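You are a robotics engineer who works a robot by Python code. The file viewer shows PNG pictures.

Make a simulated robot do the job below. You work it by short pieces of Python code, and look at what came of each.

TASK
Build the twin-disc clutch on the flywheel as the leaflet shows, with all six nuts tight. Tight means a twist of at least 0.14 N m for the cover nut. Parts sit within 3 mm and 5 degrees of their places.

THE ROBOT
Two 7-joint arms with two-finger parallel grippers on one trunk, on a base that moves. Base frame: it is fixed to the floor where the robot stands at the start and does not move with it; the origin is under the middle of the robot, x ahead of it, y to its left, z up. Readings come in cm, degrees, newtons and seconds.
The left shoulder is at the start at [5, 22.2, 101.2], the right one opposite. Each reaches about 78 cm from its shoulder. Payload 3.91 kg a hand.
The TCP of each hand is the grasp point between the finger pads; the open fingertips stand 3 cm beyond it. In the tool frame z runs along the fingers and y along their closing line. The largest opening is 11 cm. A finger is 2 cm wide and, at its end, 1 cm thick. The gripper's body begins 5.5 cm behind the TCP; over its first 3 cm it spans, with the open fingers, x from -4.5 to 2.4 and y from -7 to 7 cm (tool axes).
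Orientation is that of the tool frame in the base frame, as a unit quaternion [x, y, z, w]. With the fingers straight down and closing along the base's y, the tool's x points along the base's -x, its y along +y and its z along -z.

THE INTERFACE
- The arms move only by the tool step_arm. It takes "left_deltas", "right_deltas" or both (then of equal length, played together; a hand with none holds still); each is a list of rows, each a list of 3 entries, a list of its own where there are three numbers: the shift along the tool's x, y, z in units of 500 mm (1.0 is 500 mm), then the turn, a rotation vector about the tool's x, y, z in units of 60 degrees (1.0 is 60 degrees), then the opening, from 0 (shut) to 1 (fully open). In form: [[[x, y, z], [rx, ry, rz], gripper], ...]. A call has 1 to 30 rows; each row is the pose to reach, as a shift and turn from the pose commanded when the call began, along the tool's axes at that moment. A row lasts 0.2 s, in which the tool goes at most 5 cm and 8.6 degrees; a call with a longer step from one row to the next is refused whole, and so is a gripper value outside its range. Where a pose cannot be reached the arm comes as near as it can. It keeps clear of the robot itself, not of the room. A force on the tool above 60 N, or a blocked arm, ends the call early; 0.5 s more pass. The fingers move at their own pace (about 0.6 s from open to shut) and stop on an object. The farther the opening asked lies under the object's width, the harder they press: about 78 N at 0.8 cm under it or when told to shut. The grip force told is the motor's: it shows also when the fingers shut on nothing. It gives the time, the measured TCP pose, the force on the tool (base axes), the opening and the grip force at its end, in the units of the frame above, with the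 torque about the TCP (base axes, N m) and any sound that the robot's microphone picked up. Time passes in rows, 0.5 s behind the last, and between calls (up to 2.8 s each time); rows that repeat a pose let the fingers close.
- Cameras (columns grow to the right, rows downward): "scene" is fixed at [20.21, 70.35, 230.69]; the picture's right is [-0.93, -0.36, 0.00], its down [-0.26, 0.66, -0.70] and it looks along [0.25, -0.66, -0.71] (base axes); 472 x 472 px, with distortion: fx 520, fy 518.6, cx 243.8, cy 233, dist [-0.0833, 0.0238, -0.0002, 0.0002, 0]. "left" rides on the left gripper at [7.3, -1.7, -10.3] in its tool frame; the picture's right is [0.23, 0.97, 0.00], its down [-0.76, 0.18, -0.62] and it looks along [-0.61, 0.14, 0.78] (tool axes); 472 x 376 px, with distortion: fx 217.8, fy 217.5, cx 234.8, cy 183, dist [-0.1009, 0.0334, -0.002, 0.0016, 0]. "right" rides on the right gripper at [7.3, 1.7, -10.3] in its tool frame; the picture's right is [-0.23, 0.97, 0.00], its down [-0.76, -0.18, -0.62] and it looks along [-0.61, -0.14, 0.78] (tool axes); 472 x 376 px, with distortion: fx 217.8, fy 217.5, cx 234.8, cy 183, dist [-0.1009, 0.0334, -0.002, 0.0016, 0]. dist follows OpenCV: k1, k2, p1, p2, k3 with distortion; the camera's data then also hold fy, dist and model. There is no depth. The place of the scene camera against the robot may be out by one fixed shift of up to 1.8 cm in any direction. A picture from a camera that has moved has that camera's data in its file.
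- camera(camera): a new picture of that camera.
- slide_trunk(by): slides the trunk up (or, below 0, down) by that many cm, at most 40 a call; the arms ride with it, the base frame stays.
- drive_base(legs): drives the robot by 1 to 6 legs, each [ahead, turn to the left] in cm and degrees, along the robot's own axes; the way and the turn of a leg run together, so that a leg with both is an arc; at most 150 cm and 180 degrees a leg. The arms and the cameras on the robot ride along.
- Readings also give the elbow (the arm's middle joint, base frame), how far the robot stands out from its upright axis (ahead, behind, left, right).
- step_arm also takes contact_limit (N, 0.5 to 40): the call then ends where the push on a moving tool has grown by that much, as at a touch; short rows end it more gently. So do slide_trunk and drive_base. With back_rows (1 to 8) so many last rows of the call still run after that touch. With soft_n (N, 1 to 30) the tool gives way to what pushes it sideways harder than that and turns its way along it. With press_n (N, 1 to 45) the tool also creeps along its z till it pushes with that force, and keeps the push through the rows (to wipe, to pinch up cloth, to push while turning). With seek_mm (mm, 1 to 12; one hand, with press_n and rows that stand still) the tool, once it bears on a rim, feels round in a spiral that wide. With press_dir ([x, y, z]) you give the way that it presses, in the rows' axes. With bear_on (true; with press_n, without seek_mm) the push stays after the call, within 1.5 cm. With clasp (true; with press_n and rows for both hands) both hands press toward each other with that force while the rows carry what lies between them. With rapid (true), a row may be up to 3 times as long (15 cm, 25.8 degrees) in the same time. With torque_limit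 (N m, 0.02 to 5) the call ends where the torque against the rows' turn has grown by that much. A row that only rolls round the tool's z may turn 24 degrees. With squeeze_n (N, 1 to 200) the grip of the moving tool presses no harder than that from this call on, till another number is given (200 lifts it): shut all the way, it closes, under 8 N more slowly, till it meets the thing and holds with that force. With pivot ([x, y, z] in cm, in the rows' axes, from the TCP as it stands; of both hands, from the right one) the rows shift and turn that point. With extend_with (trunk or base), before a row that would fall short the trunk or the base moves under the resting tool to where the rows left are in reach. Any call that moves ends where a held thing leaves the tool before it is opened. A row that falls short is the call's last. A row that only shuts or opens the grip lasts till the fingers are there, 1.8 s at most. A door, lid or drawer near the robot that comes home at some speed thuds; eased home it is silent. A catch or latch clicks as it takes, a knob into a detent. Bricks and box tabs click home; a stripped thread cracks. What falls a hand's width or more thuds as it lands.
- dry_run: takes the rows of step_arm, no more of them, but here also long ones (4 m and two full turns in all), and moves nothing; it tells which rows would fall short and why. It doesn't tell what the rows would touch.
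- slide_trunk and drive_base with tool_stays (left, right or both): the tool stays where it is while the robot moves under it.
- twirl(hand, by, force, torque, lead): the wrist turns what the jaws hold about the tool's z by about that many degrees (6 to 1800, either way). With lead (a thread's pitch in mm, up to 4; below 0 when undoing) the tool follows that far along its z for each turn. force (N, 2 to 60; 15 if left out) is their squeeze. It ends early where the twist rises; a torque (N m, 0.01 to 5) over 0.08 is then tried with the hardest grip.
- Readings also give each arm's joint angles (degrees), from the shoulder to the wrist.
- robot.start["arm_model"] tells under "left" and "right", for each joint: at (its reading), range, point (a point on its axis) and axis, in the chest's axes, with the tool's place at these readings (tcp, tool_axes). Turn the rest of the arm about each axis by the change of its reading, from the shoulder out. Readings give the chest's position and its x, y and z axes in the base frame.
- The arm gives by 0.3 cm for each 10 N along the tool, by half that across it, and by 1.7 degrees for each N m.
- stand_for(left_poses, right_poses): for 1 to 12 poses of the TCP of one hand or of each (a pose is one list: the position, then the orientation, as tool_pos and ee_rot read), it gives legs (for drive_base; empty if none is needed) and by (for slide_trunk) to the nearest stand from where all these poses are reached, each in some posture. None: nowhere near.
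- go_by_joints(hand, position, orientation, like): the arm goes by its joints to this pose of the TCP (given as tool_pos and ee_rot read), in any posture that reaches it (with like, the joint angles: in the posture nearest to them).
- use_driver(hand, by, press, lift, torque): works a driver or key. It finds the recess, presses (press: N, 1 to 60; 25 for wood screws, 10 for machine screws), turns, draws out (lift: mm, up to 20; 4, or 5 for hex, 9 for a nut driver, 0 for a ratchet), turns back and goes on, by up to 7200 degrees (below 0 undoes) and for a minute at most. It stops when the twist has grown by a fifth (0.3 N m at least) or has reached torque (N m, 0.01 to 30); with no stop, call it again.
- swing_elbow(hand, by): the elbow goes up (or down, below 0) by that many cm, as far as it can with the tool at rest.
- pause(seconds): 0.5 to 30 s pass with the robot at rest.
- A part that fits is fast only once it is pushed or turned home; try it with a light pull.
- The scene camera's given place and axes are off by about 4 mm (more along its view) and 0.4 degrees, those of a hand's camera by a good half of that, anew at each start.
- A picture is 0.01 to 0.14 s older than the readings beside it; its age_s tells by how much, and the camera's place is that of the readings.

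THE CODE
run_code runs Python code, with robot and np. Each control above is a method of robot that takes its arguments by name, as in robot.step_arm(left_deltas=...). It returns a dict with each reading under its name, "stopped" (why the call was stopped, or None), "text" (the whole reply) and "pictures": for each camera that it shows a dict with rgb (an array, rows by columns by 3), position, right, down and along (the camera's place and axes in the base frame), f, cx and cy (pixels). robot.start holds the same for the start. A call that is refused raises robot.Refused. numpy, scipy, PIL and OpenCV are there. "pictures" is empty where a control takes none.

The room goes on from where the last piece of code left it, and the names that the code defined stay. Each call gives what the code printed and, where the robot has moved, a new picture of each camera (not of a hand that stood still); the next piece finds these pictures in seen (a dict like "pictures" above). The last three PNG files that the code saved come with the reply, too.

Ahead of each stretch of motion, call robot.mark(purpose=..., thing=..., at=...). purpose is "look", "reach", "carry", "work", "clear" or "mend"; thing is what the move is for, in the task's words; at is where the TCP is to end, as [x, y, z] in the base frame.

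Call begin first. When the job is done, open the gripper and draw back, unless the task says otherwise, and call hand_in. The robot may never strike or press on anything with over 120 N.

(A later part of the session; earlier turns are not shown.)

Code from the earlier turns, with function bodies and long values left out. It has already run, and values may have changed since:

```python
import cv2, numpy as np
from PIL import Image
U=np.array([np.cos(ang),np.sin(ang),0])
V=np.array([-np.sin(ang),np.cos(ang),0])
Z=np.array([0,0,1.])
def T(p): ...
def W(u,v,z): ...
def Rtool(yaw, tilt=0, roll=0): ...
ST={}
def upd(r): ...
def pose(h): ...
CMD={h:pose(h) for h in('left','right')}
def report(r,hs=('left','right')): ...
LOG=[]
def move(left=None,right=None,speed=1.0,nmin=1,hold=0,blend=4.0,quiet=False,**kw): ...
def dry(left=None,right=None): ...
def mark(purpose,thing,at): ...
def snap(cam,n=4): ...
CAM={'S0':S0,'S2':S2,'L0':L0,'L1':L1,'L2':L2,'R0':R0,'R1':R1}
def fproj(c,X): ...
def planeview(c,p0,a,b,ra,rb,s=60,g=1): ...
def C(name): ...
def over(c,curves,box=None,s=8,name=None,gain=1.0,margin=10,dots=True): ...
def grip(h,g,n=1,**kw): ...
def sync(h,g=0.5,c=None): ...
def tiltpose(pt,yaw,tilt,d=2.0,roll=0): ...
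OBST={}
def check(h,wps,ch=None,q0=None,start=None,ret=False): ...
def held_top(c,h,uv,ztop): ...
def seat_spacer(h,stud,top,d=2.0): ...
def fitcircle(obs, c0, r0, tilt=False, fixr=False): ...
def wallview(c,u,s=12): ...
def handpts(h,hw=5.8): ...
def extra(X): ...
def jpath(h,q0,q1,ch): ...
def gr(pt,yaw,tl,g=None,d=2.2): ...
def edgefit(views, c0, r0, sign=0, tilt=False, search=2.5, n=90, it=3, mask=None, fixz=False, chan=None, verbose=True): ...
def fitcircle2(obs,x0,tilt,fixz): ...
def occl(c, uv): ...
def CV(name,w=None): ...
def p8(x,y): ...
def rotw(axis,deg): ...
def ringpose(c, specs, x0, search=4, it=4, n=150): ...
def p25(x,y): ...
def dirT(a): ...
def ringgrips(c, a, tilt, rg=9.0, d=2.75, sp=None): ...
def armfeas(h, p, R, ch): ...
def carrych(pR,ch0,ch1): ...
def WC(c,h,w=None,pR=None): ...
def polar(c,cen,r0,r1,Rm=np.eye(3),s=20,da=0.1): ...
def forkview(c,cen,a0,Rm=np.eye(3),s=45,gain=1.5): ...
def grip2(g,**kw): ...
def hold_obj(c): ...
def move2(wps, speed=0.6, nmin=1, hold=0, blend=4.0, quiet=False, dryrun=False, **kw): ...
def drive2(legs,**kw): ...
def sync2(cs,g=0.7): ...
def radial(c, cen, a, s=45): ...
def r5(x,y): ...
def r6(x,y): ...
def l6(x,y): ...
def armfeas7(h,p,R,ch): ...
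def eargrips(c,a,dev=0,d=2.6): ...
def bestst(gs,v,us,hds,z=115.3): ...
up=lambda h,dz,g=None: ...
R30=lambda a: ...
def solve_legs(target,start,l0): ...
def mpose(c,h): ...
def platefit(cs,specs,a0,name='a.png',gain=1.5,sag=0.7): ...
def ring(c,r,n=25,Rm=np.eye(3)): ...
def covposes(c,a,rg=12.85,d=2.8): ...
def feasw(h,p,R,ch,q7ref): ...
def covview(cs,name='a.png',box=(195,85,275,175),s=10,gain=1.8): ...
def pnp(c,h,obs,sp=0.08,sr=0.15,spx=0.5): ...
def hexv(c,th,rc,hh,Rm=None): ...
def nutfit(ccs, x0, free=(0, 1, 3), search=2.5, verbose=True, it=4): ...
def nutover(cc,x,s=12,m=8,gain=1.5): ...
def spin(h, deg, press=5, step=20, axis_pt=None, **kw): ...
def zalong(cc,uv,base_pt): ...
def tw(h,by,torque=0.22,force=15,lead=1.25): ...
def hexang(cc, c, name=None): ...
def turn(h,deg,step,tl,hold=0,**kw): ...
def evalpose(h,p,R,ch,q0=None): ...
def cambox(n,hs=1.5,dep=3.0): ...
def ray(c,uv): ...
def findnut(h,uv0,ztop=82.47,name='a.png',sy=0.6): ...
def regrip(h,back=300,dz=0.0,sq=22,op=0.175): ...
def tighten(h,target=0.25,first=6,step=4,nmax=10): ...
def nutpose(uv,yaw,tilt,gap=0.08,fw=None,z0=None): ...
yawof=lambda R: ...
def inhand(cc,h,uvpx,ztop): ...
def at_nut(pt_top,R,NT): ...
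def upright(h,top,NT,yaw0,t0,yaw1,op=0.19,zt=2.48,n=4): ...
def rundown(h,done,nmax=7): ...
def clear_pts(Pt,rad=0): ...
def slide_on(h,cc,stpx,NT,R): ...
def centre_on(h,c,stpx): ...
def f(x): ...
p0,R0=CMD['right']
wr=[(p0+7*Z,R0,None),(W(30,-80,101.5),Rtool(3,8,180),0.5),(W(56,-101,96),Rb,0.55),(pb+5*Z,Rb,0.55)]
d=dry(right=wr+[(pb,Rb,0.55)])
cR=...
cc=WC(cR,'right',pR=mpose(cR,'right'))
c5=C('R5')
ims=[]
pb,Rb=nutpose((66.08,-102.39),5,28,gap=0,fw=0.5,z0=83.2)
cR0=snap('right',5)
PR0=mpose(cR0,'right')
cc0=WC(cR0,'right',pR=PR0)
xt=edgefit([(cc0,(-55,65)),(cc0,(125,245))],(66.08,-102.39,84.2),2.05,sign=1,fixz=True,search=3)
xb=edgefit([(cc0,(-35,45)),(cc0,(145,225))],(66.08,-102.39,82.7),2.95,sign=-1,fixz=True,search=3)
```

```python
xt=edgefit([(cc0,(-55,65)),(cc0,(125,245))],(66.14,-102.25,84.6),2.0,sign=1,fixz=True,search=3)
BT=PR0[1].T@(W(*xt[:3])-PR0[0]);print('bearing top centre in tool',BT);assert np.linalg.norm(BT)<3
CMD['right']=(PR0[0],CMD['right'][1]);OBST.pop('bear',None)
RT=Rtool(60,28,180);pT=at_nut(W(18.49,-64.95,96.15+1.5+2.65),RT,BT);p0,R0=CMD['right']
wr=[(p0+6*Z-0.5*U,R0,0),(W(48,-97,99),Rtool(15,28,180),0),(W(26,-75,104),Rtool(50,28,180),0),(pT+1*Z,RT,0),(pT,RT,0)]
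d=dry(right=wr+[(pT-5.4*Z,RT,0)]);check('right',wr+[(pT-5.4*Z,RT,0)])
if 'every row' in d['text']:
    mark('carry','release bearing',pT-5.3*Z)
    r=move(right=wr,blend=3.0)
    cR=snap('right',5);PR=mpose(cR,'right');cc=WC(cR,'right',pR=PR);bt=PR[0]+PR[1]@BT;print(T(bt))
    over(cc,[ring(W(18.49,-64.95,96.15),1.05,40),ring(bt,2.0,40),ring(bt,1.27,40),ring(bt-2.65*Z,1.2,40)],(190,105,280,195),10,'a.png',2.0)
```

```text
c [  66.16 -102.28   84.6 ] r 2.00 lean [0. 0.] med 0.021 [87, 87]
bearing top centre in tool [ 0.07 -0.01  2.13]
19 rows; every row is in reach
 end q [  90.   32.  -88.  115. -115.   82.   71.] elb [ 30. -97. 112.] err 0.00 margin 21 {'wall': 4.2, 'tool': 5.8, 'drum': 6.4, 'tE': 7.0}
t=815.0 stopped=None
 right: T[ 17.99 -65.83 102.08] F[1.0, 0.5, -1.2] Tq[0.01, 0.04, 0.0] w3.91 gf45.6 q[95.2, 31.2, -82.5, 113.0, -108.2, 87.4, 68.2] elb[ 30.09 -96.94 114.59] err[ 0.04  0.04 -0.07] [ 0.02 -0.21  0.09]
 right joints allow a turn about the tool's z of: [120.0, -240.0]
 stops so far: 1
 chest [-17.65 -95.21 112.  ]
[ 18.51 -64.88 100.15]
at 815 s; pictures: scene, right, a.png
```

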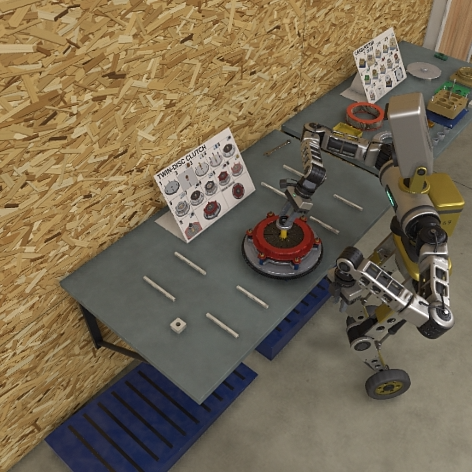

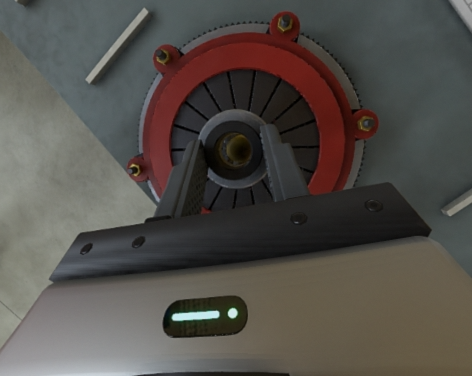

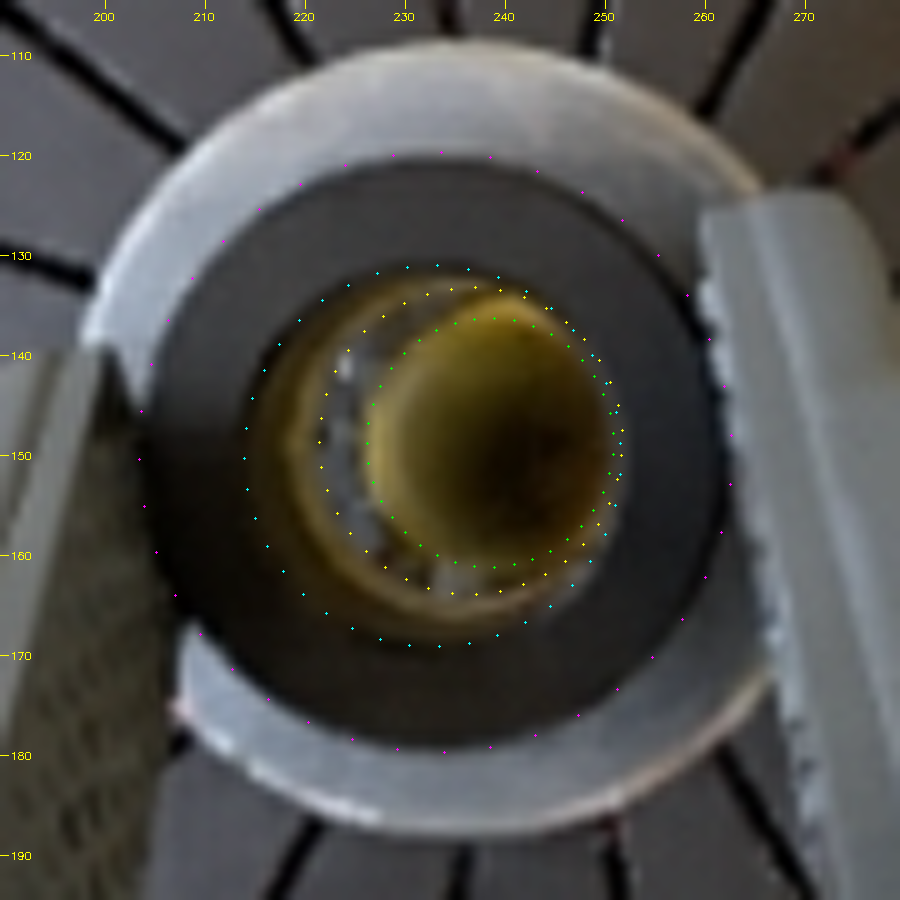

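```python
p1=CMD['right'][0]-0.02*U-0.06*V
r=move(right=[(p1-0.6*Z,RT,0),(p1-6.0*Z,RT,0)],contact_limit=4,nmin=10,blend=0.3)
cR=snap('right',5);PR=mpose(cR,'right');cc=WC(cR,'right',pR=PR);bt=PR[0]+PR[1]@BT;print('bearing top',T(bt),'foot z',bt[2]-2.65)
over(cc,[ring(W(18.49,-64.95,96.15),1.05,40),ring(bt,2.0,40)],(190,105,280,195),10,'a.png',2.0);
```

```text
t=817.9 stopped=stopped in row 10 (right hand): the force on the tool changed by as much as was asked; the commanded pose now lies on the row's line, as far along as the tool got
 right: T[ 17.92 -65.81  97.14] F[-1.0, 0.4, -1.1] Tq[0.0, 0.0, -0.01] w3.91 gf45.0 q[89.7, 31.8, -87.0, 114.5, -115.5, 83.0, 70.5] elb[ 30.13 -97.02 112.4 ] err[0. 0. 0.] [0. 0. 0.]
 right joints allow a turn about the tool's z of: [130.0, -250.0]
 stops so far: 1
 stopped in row 10 (right hand): the force on the tool changed by as much as was asked; the commanded pose now lies on the row's line, as far along as the tool got
 chest [-17.56 -95.02 112.45]
bearing top [ 18.44 -64.84  95.18] foot z 92.53253753990718
at 818 s; pictures: scene, right, a.png
```

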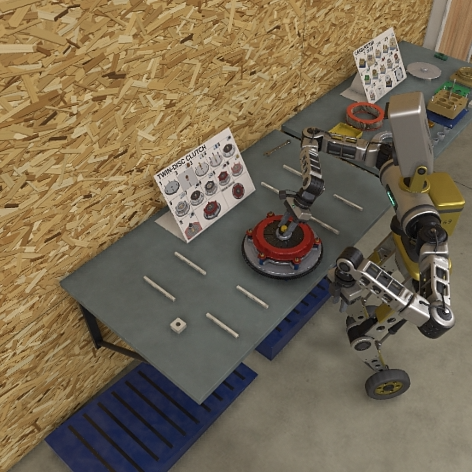

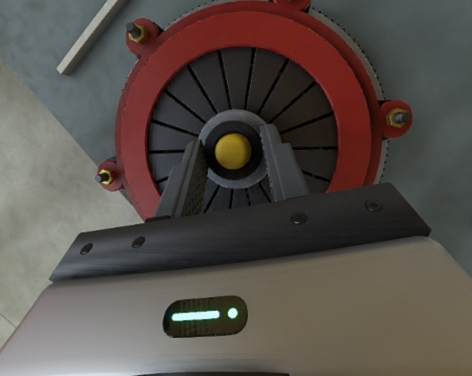

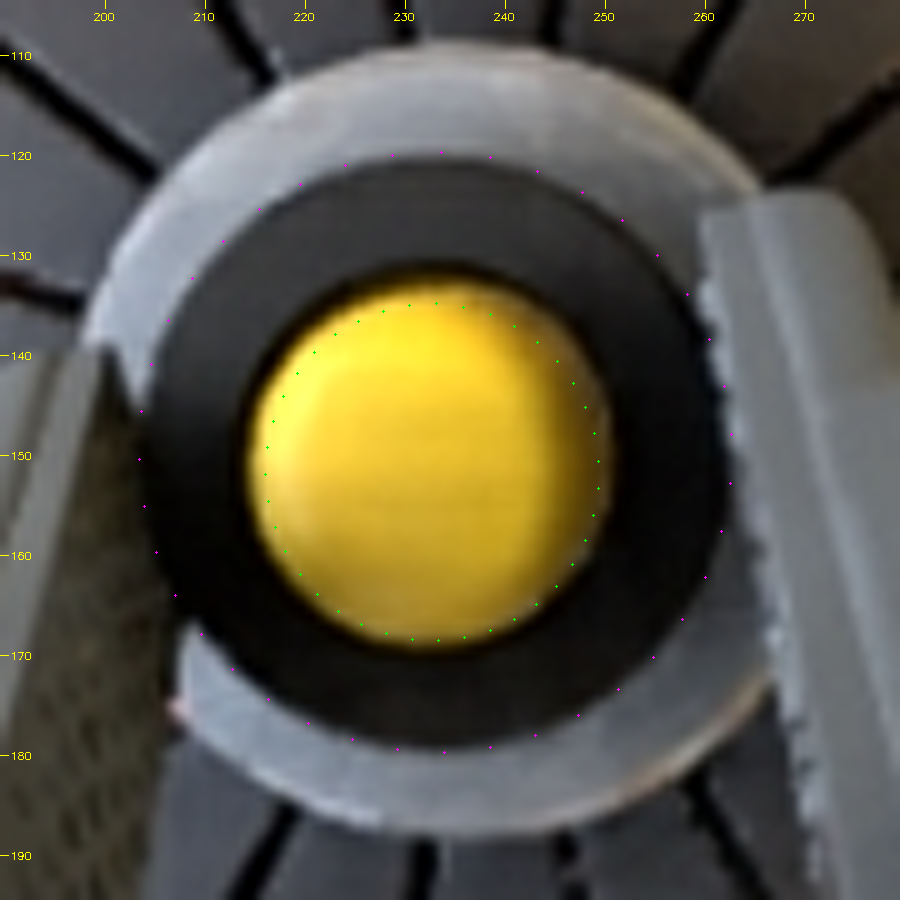

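```python
mark('work','release bearing',CMD['right'][0])
z0=pose('right')[0][2];pd=(pose('right')[1].T@(-Z)).tolist()
r=upd(robot.step_arm(right_deltas=[[[0,0,0],[0,0,0],0.0]]*8,press_n=20,press_dir=pd));LOG.append(r['text']);CMD['right']=pose('right');report(r,['right'])
print('sank',z0-pose('right')[0][2])
cR=snap('right',5);PR=mpose(cR,'right');cc=WC(cR,'right',pR=PR);bt=PR[0]+PR[1]@BT;print('bearing top',T(bt))
over(cc,[ring(W(18.49,-64.95,96.15),1.05,40),ring(bt,2.0,40)],(190,105,280,195),10,'a.png',2.0);
```

```text
t=819.8 stopped=None
 right: T[ 17.92 -65.9   97.04] F[-0.2, -1.4, 18.0] Tq[-0.03, 0.0, -0.1] w3.95 gf45.5 q[89.2, 32.0, -87.0, 115.1, -116.8, 82.6, 71.1] elb[ 29.95 -97.26 112.19] err[0. 0. 0.] [0. 0. 0.]
 left_mean force: [-0.01, -0.14, 0.18]
 right_mean force: [-0.79, -1.23, 15.12]
 right joints allow a turn about the tool's z of: [130.0, -250.0]
 stops so far: 1
 chest [-17.84 -95.19 112.5 ]
sank 0.09999999999999432
bearing top [ 18.4  -64.9   95.13]
at 820 s; pictures: scene, a.png
```

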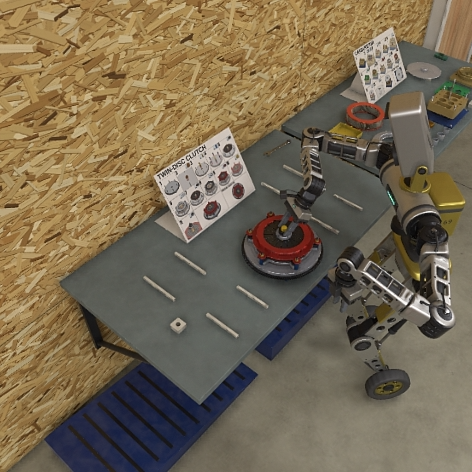

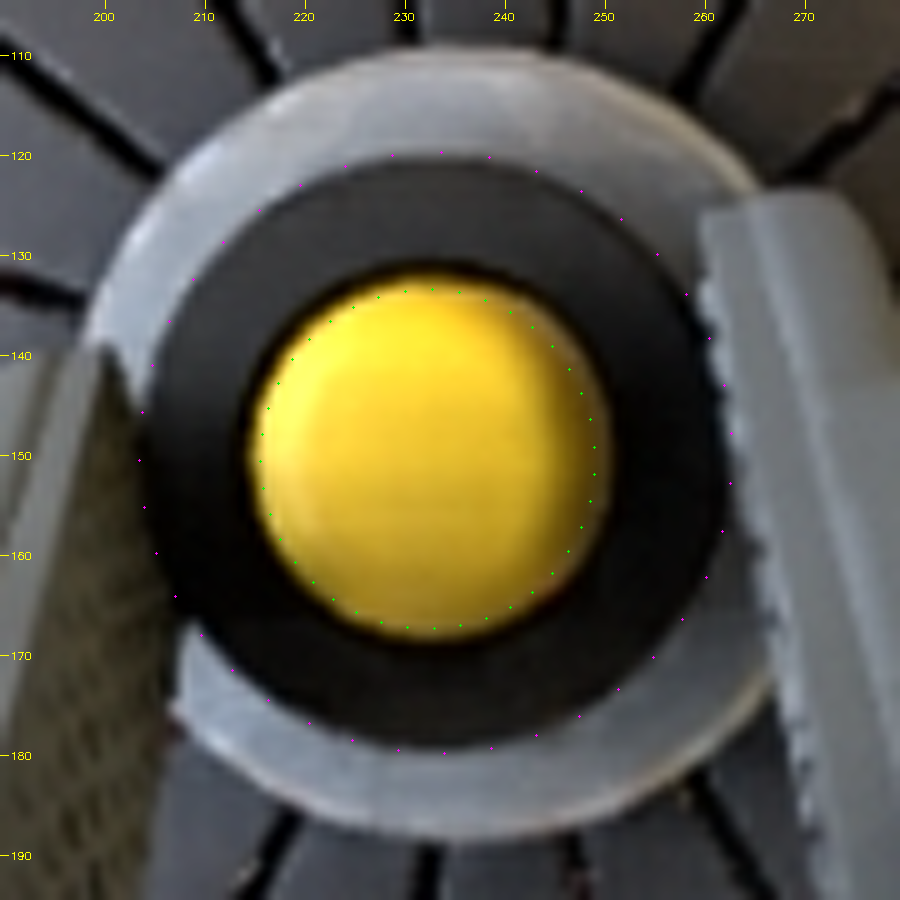

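```python
for t_ in LOG:
    if 'heard: snap' in t_: print([l for l in t_.split('\n') if 'force' in l or 'stopped' in l or 'pos' in l][:8])
# best stored views of the leaflet
e1=-V;e2=-(15.1*U+26.6*Z)/np.hypot(15.1,26.6);nrm=np.cross(e1,e2)
p00=W(64.9,-45.2,108.6)
for nm_,pt in(('11',p00+e1*4.5+e2*26),('fin',p00+e1*17+e2*26),('top',p00+e1*33+e2*26)):
    L=[]
    for nm in CAM:
        c=C(nm)
        if c['rgb'].shape[0]!=376: continue
        d=pt-np.array(c['position']);dep=d@np.array(c['along'])
        if dep<5: continue
        q=fproj(c,pt[None])[0]
        if 15<q[0]<457 and 15<q[1]<361 and not occl(c,q[None])[0] and dep/np.linalg.norm(d)>0.55: L.append((round(np.linalg.norm(d)**1.5/np.sqrt(abs(d@nrm)),1),nm))
    L.sort();print(nm_,L[:4])
    globals()['best_'+nm_]=[(C(n),pt) for _,n in L[:2]]
ims=[np.vstack([planeview(c,pt,e1,e2,(-6,6),(-5.5,5.5),45,0) for c,pt in b]) for b in(best_11,best_fin,best_top)]
Image.fromarray(np.hstack(ims)).save('a.png')
```

```text
['left_tool_pos: [55.94, -60.81, 95.64]', 'left_wrist_force: [2.3, 0.1, -1.1]', 'left_gripper_force: 37.2', 'right_tool_pos: [24.09, -77.25, 133.66]', 'right_wrist_force: [-0.3, 0.7, -0.7]', 'right_gripper_force: 0.1', 'chest position: [25.85, -32.38, 115.28]', "stopped in row 11 (left hand): the force on the tool changed by as much as was asked; the commanded pose now lies on the row's line, as far along as the tool got"]
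11 [(np.float64(36.9), 'L28'), (np.float64(37.9), 'L2'), (np.float64(39.5), 'L17'), (np.float64(46.2), 'L16')]
fin [(np.float64(37.3), 'L28'), (np.float64(39.9), 'L16'), (np.float64(41.9), 'L17'), (np.float64(61.8), 'L1')]
top [(np.float64(40.4), 'L36'), (np.float64(47.7), 'L28'), (np.float64(53.2), 'L17'), (np.float64(58.3), 'R19')]
at 820 s; pictures: a.png
```

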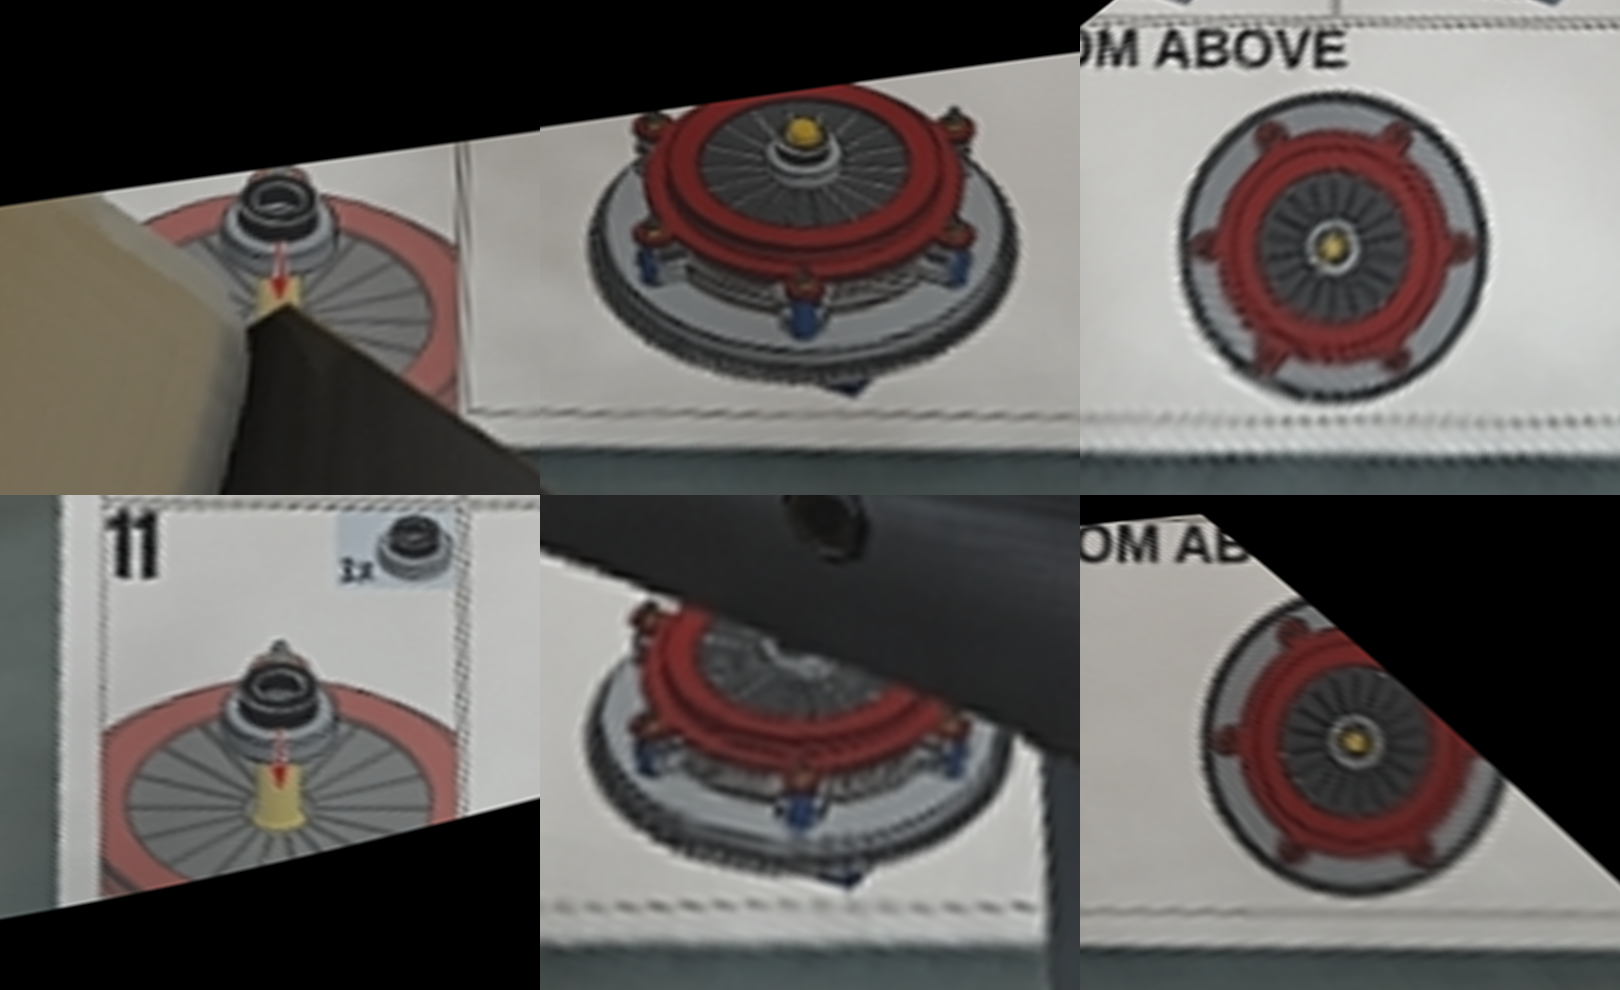

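```python
p0,R0=CMD['right'];pe=W(30,-86,103);Re=Rtool(118,48,180)
wr=[(p0+5.5*Z,R0,0.52),(pe,Re,0.52)]
d=dry(right=wr);check('right',wr)
if 'every row' in d['text']:
    mark('clear','release bearing',pe)
    r=move(right=[(p0+0.3*Z,R0,0.52)],hold=2)
    r=move(right=wr,blend=3.0)
    cR=snap('right',8);cc=WC(cR,'right',pR=mpose(cR,'right'))
    c0=W(18.49,-64.95,0)
    over(cc,[ring(c0+95.13*Z,2.0,40),ring(c0+92.48*Z,2.95,40),ring(c0+96.15*Z,1.05,20),ring(c0+92.45*Z,8.0,90)],None,10,'a.png',1.8,margin=6)
    over(cc,[],(110,0,370,190),5,'b.png',1.7)
```

```text
11 rows; every row is in reach
 end q [ 80.  88. -73. 112. -51.  64. -54.] elb [  25. -125.  113.] err 0.00 margin 18 {'tool': 8.6, 'drum': 9.5, 'tD': 10.0, 'tE': 10.0}
t=820.7 stopped=None
 right: T[ 17.67 -65.79  97.  ] F[-2.5, 1.8, 13.5] Tq[-0.21, -0.24, 0.01] w5.7 gf0.0 q[89.4, 31.6, -87.1, 114.9, -116.6, 83.1, 71.0] elb[ 30.08 -96.93 112.31] err[-0.2   0.19 -0.34] [-0.68 -0.02  0.2 ]
 left_mean force: [-0.14, 0.11, 0.3]
 right_mean force: [-3.08, 1.33, 14.25]
 right joints allow a turn about the tool's z of: [130.0, -250.0]
 stops so far: 1
 chest [-17.85 -95.14 112.49]
t=823.4 stopped=None
 right: T[ 29.9  -85.8  102.13] F[0.0, 0.1, -0.4] Tq[-0.01, -0.02, 0.02] w5.71 gf0.1 q[76.0, 87.6, -70.6, 112.3, -51.4, 64.2, -53.4] elb[  25.64 -124.74  112.46] err[-0.03  0.22 -0.87] [-0.63  0.69 -0.01]
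 right joints allow a turn about the tool's z of: [220.0, -120.0]
 stops so far: 1
 chest [-17.8  -95.11 112.37]
at 823 s; pictures: scene, right, a.png, b.png
```

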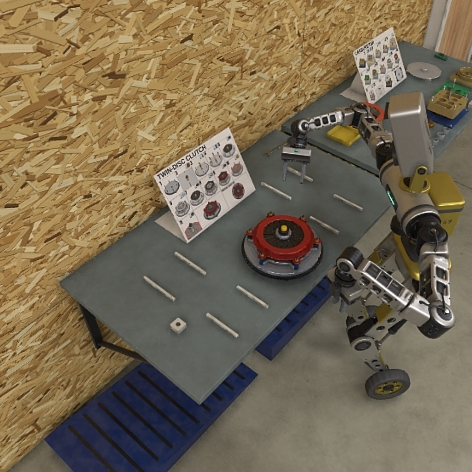

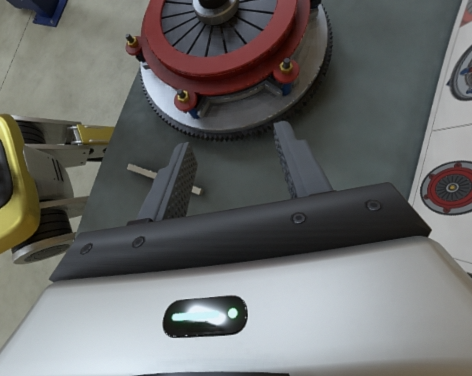

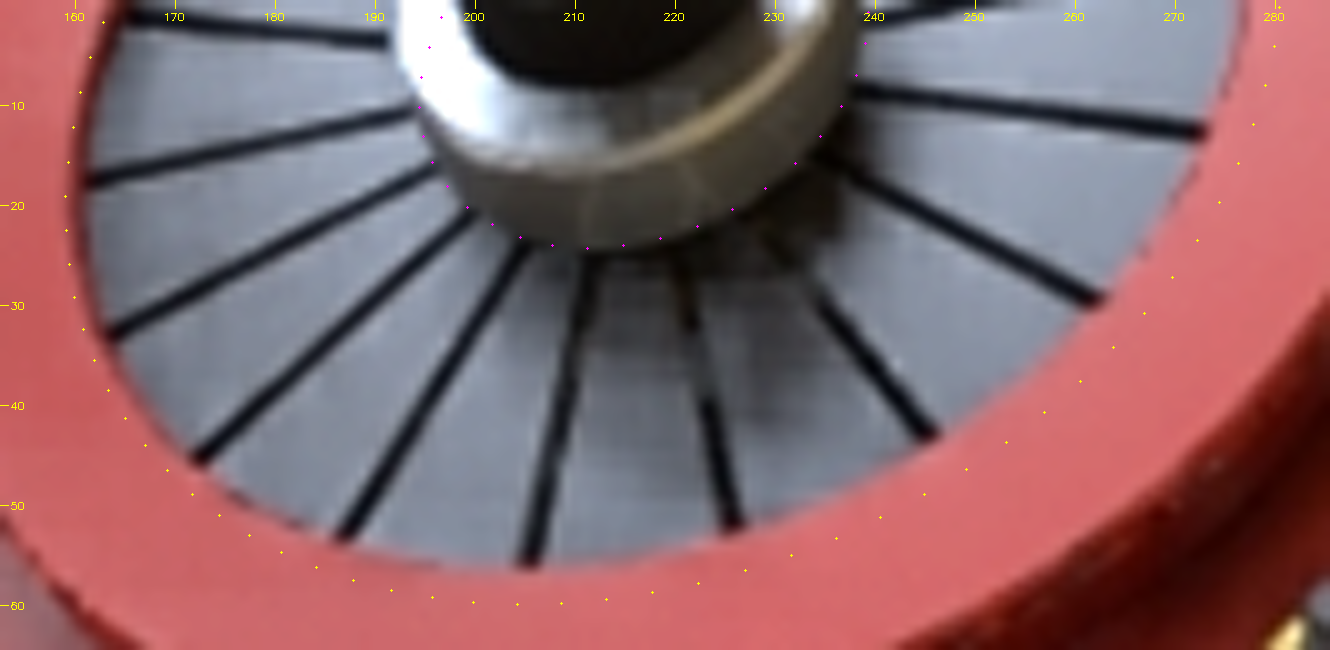

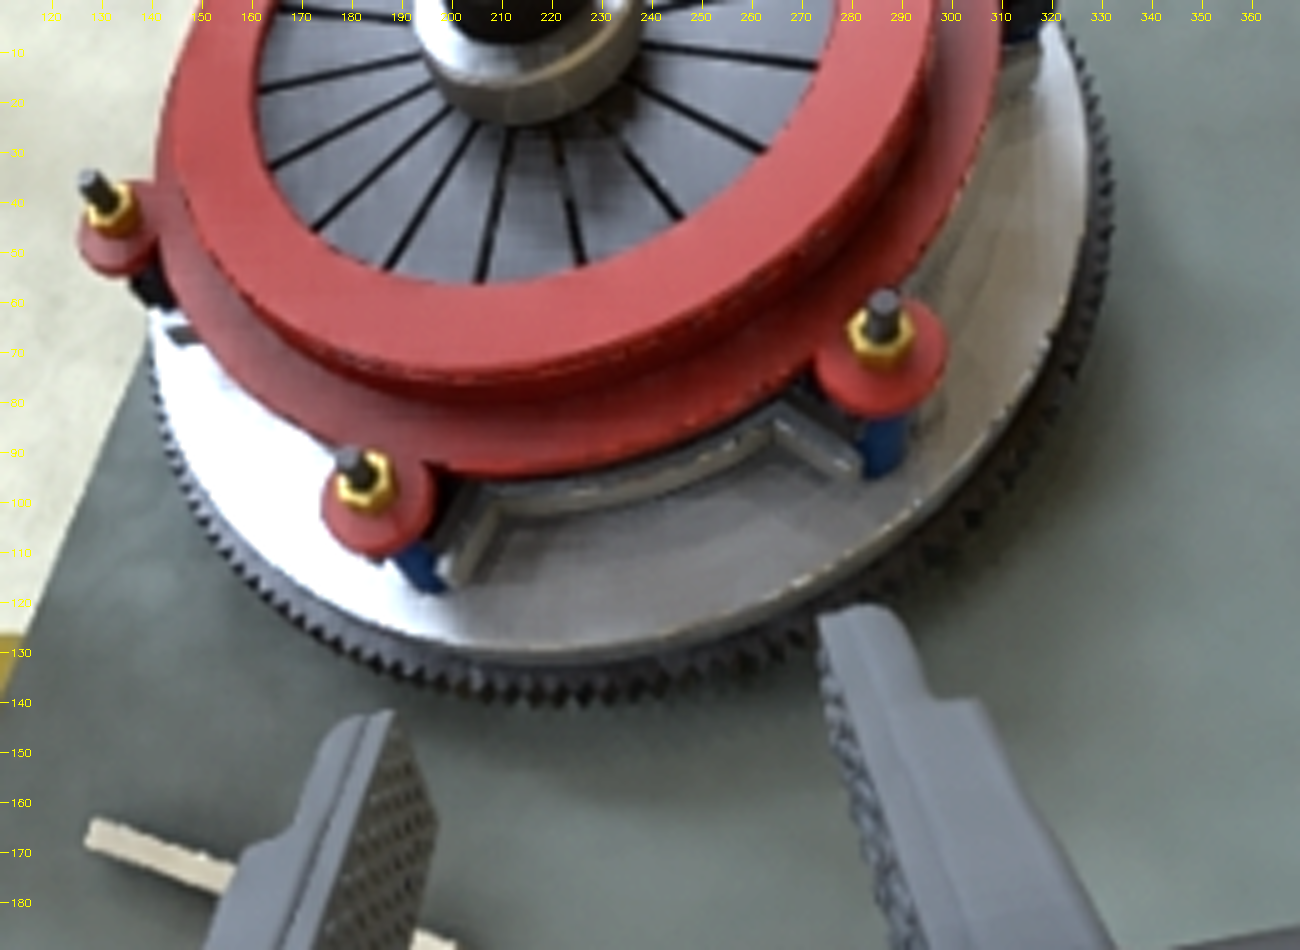

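```python
segs=[((161.5,17.7),(194,10.7)),((163.5,33),(196,16.3)),((172,45.5),(199.5,20.8)),((187,53.5),(204.7,24.3)),((205.3,56),(211.6,25.3)),((226,52),(220.5,25.5)),((246,43),(234,28.5)),((262.5,30),(235,15.8)),((273,12.5),(238,8.7))]
A=[];b=[]
for p_,q_ in segs:
    n_=np.cross(ray(cc,p_),ray(cc,q_));n_/=np.linalg.norm(n_);A.append(n_@Z);b.append(n_@(np.array(cc['position'])-c0))
A=np.array(A);b=np.array(b);print('diaphragm height at the axis',(A@b)/(A@A))
x=edgefit([(cc,(230,350))],(18.49,-64.95,92.48),2.95,sign=1,fixz=True,search=2)
cS3=snap('scene',8);s0=robot.start['pictures']['scene']['rgb']
Image.fromarray(np.hstack([cv2.resize(i[100:410,50:400],None,fx=2.6,fy=2.6,interpolation=cv2.INTER_CUBIC) for i in(s0,cS3['rgb'])])).save('a.png')
Image.fromarray(cv2.resize(cS3['rgb'][200:290,235:330],None,fx=10,fy=10,interpolation=cv2.INTER_CUBIC)).save('b.png')
print(ST['left_width'],ST['right_width'],T(pose('left')[0]),T(pose('right')[0]))
```

```text
diaphragm height at the axis 92.31072968199071
c [ 18.76 -64.93  92.48] r 3.18 lean [ 0. -0.] med 0.033 [79]
2.68 5.71 [-17.62 -45.39 102.32] [ 29.9  -85.8  102.13]
at 823 s; pictures: a.png, b.png
```

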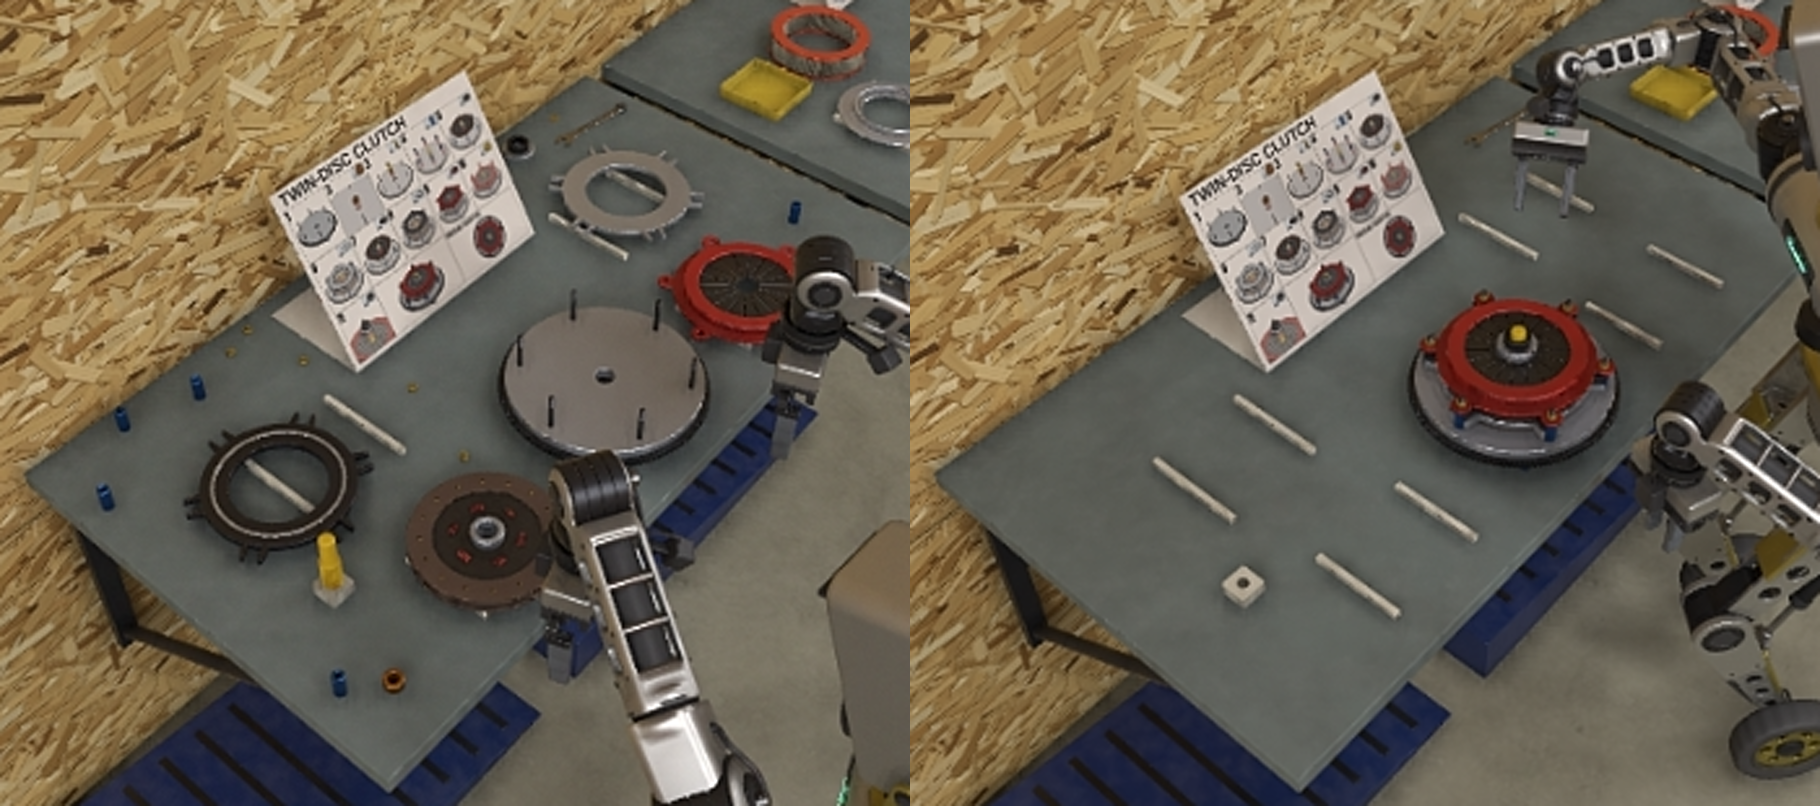

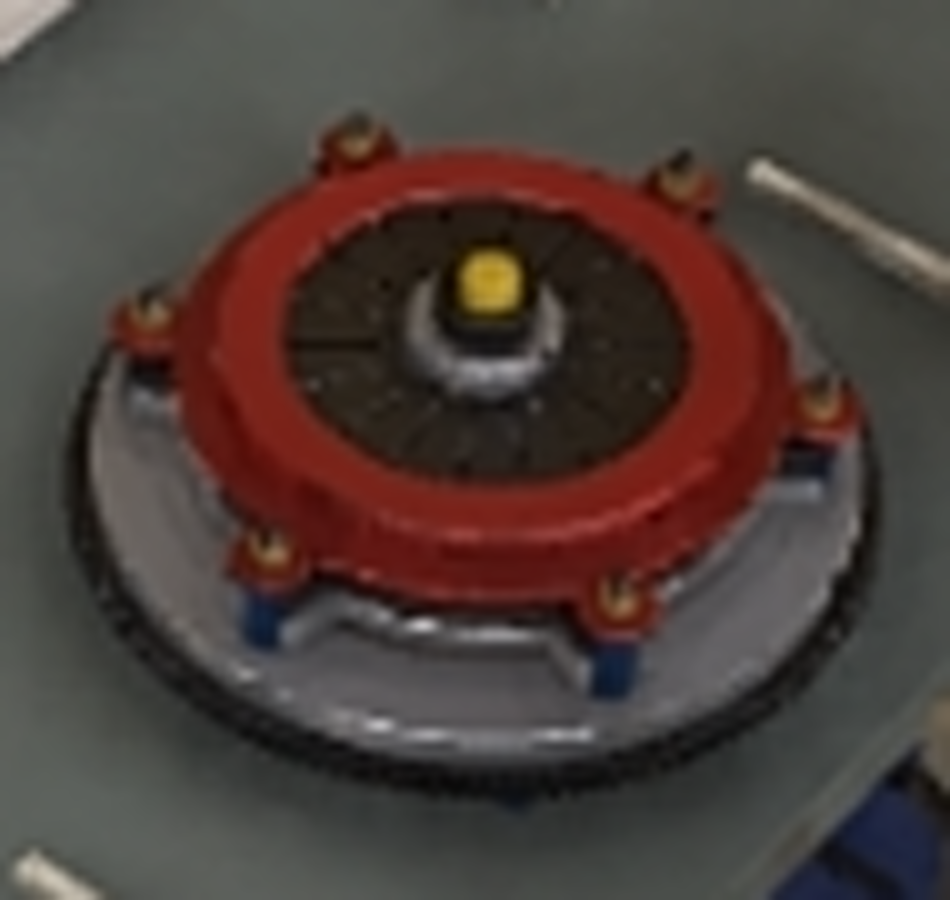

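Request:
hand_in()

```text
Handed in.
```

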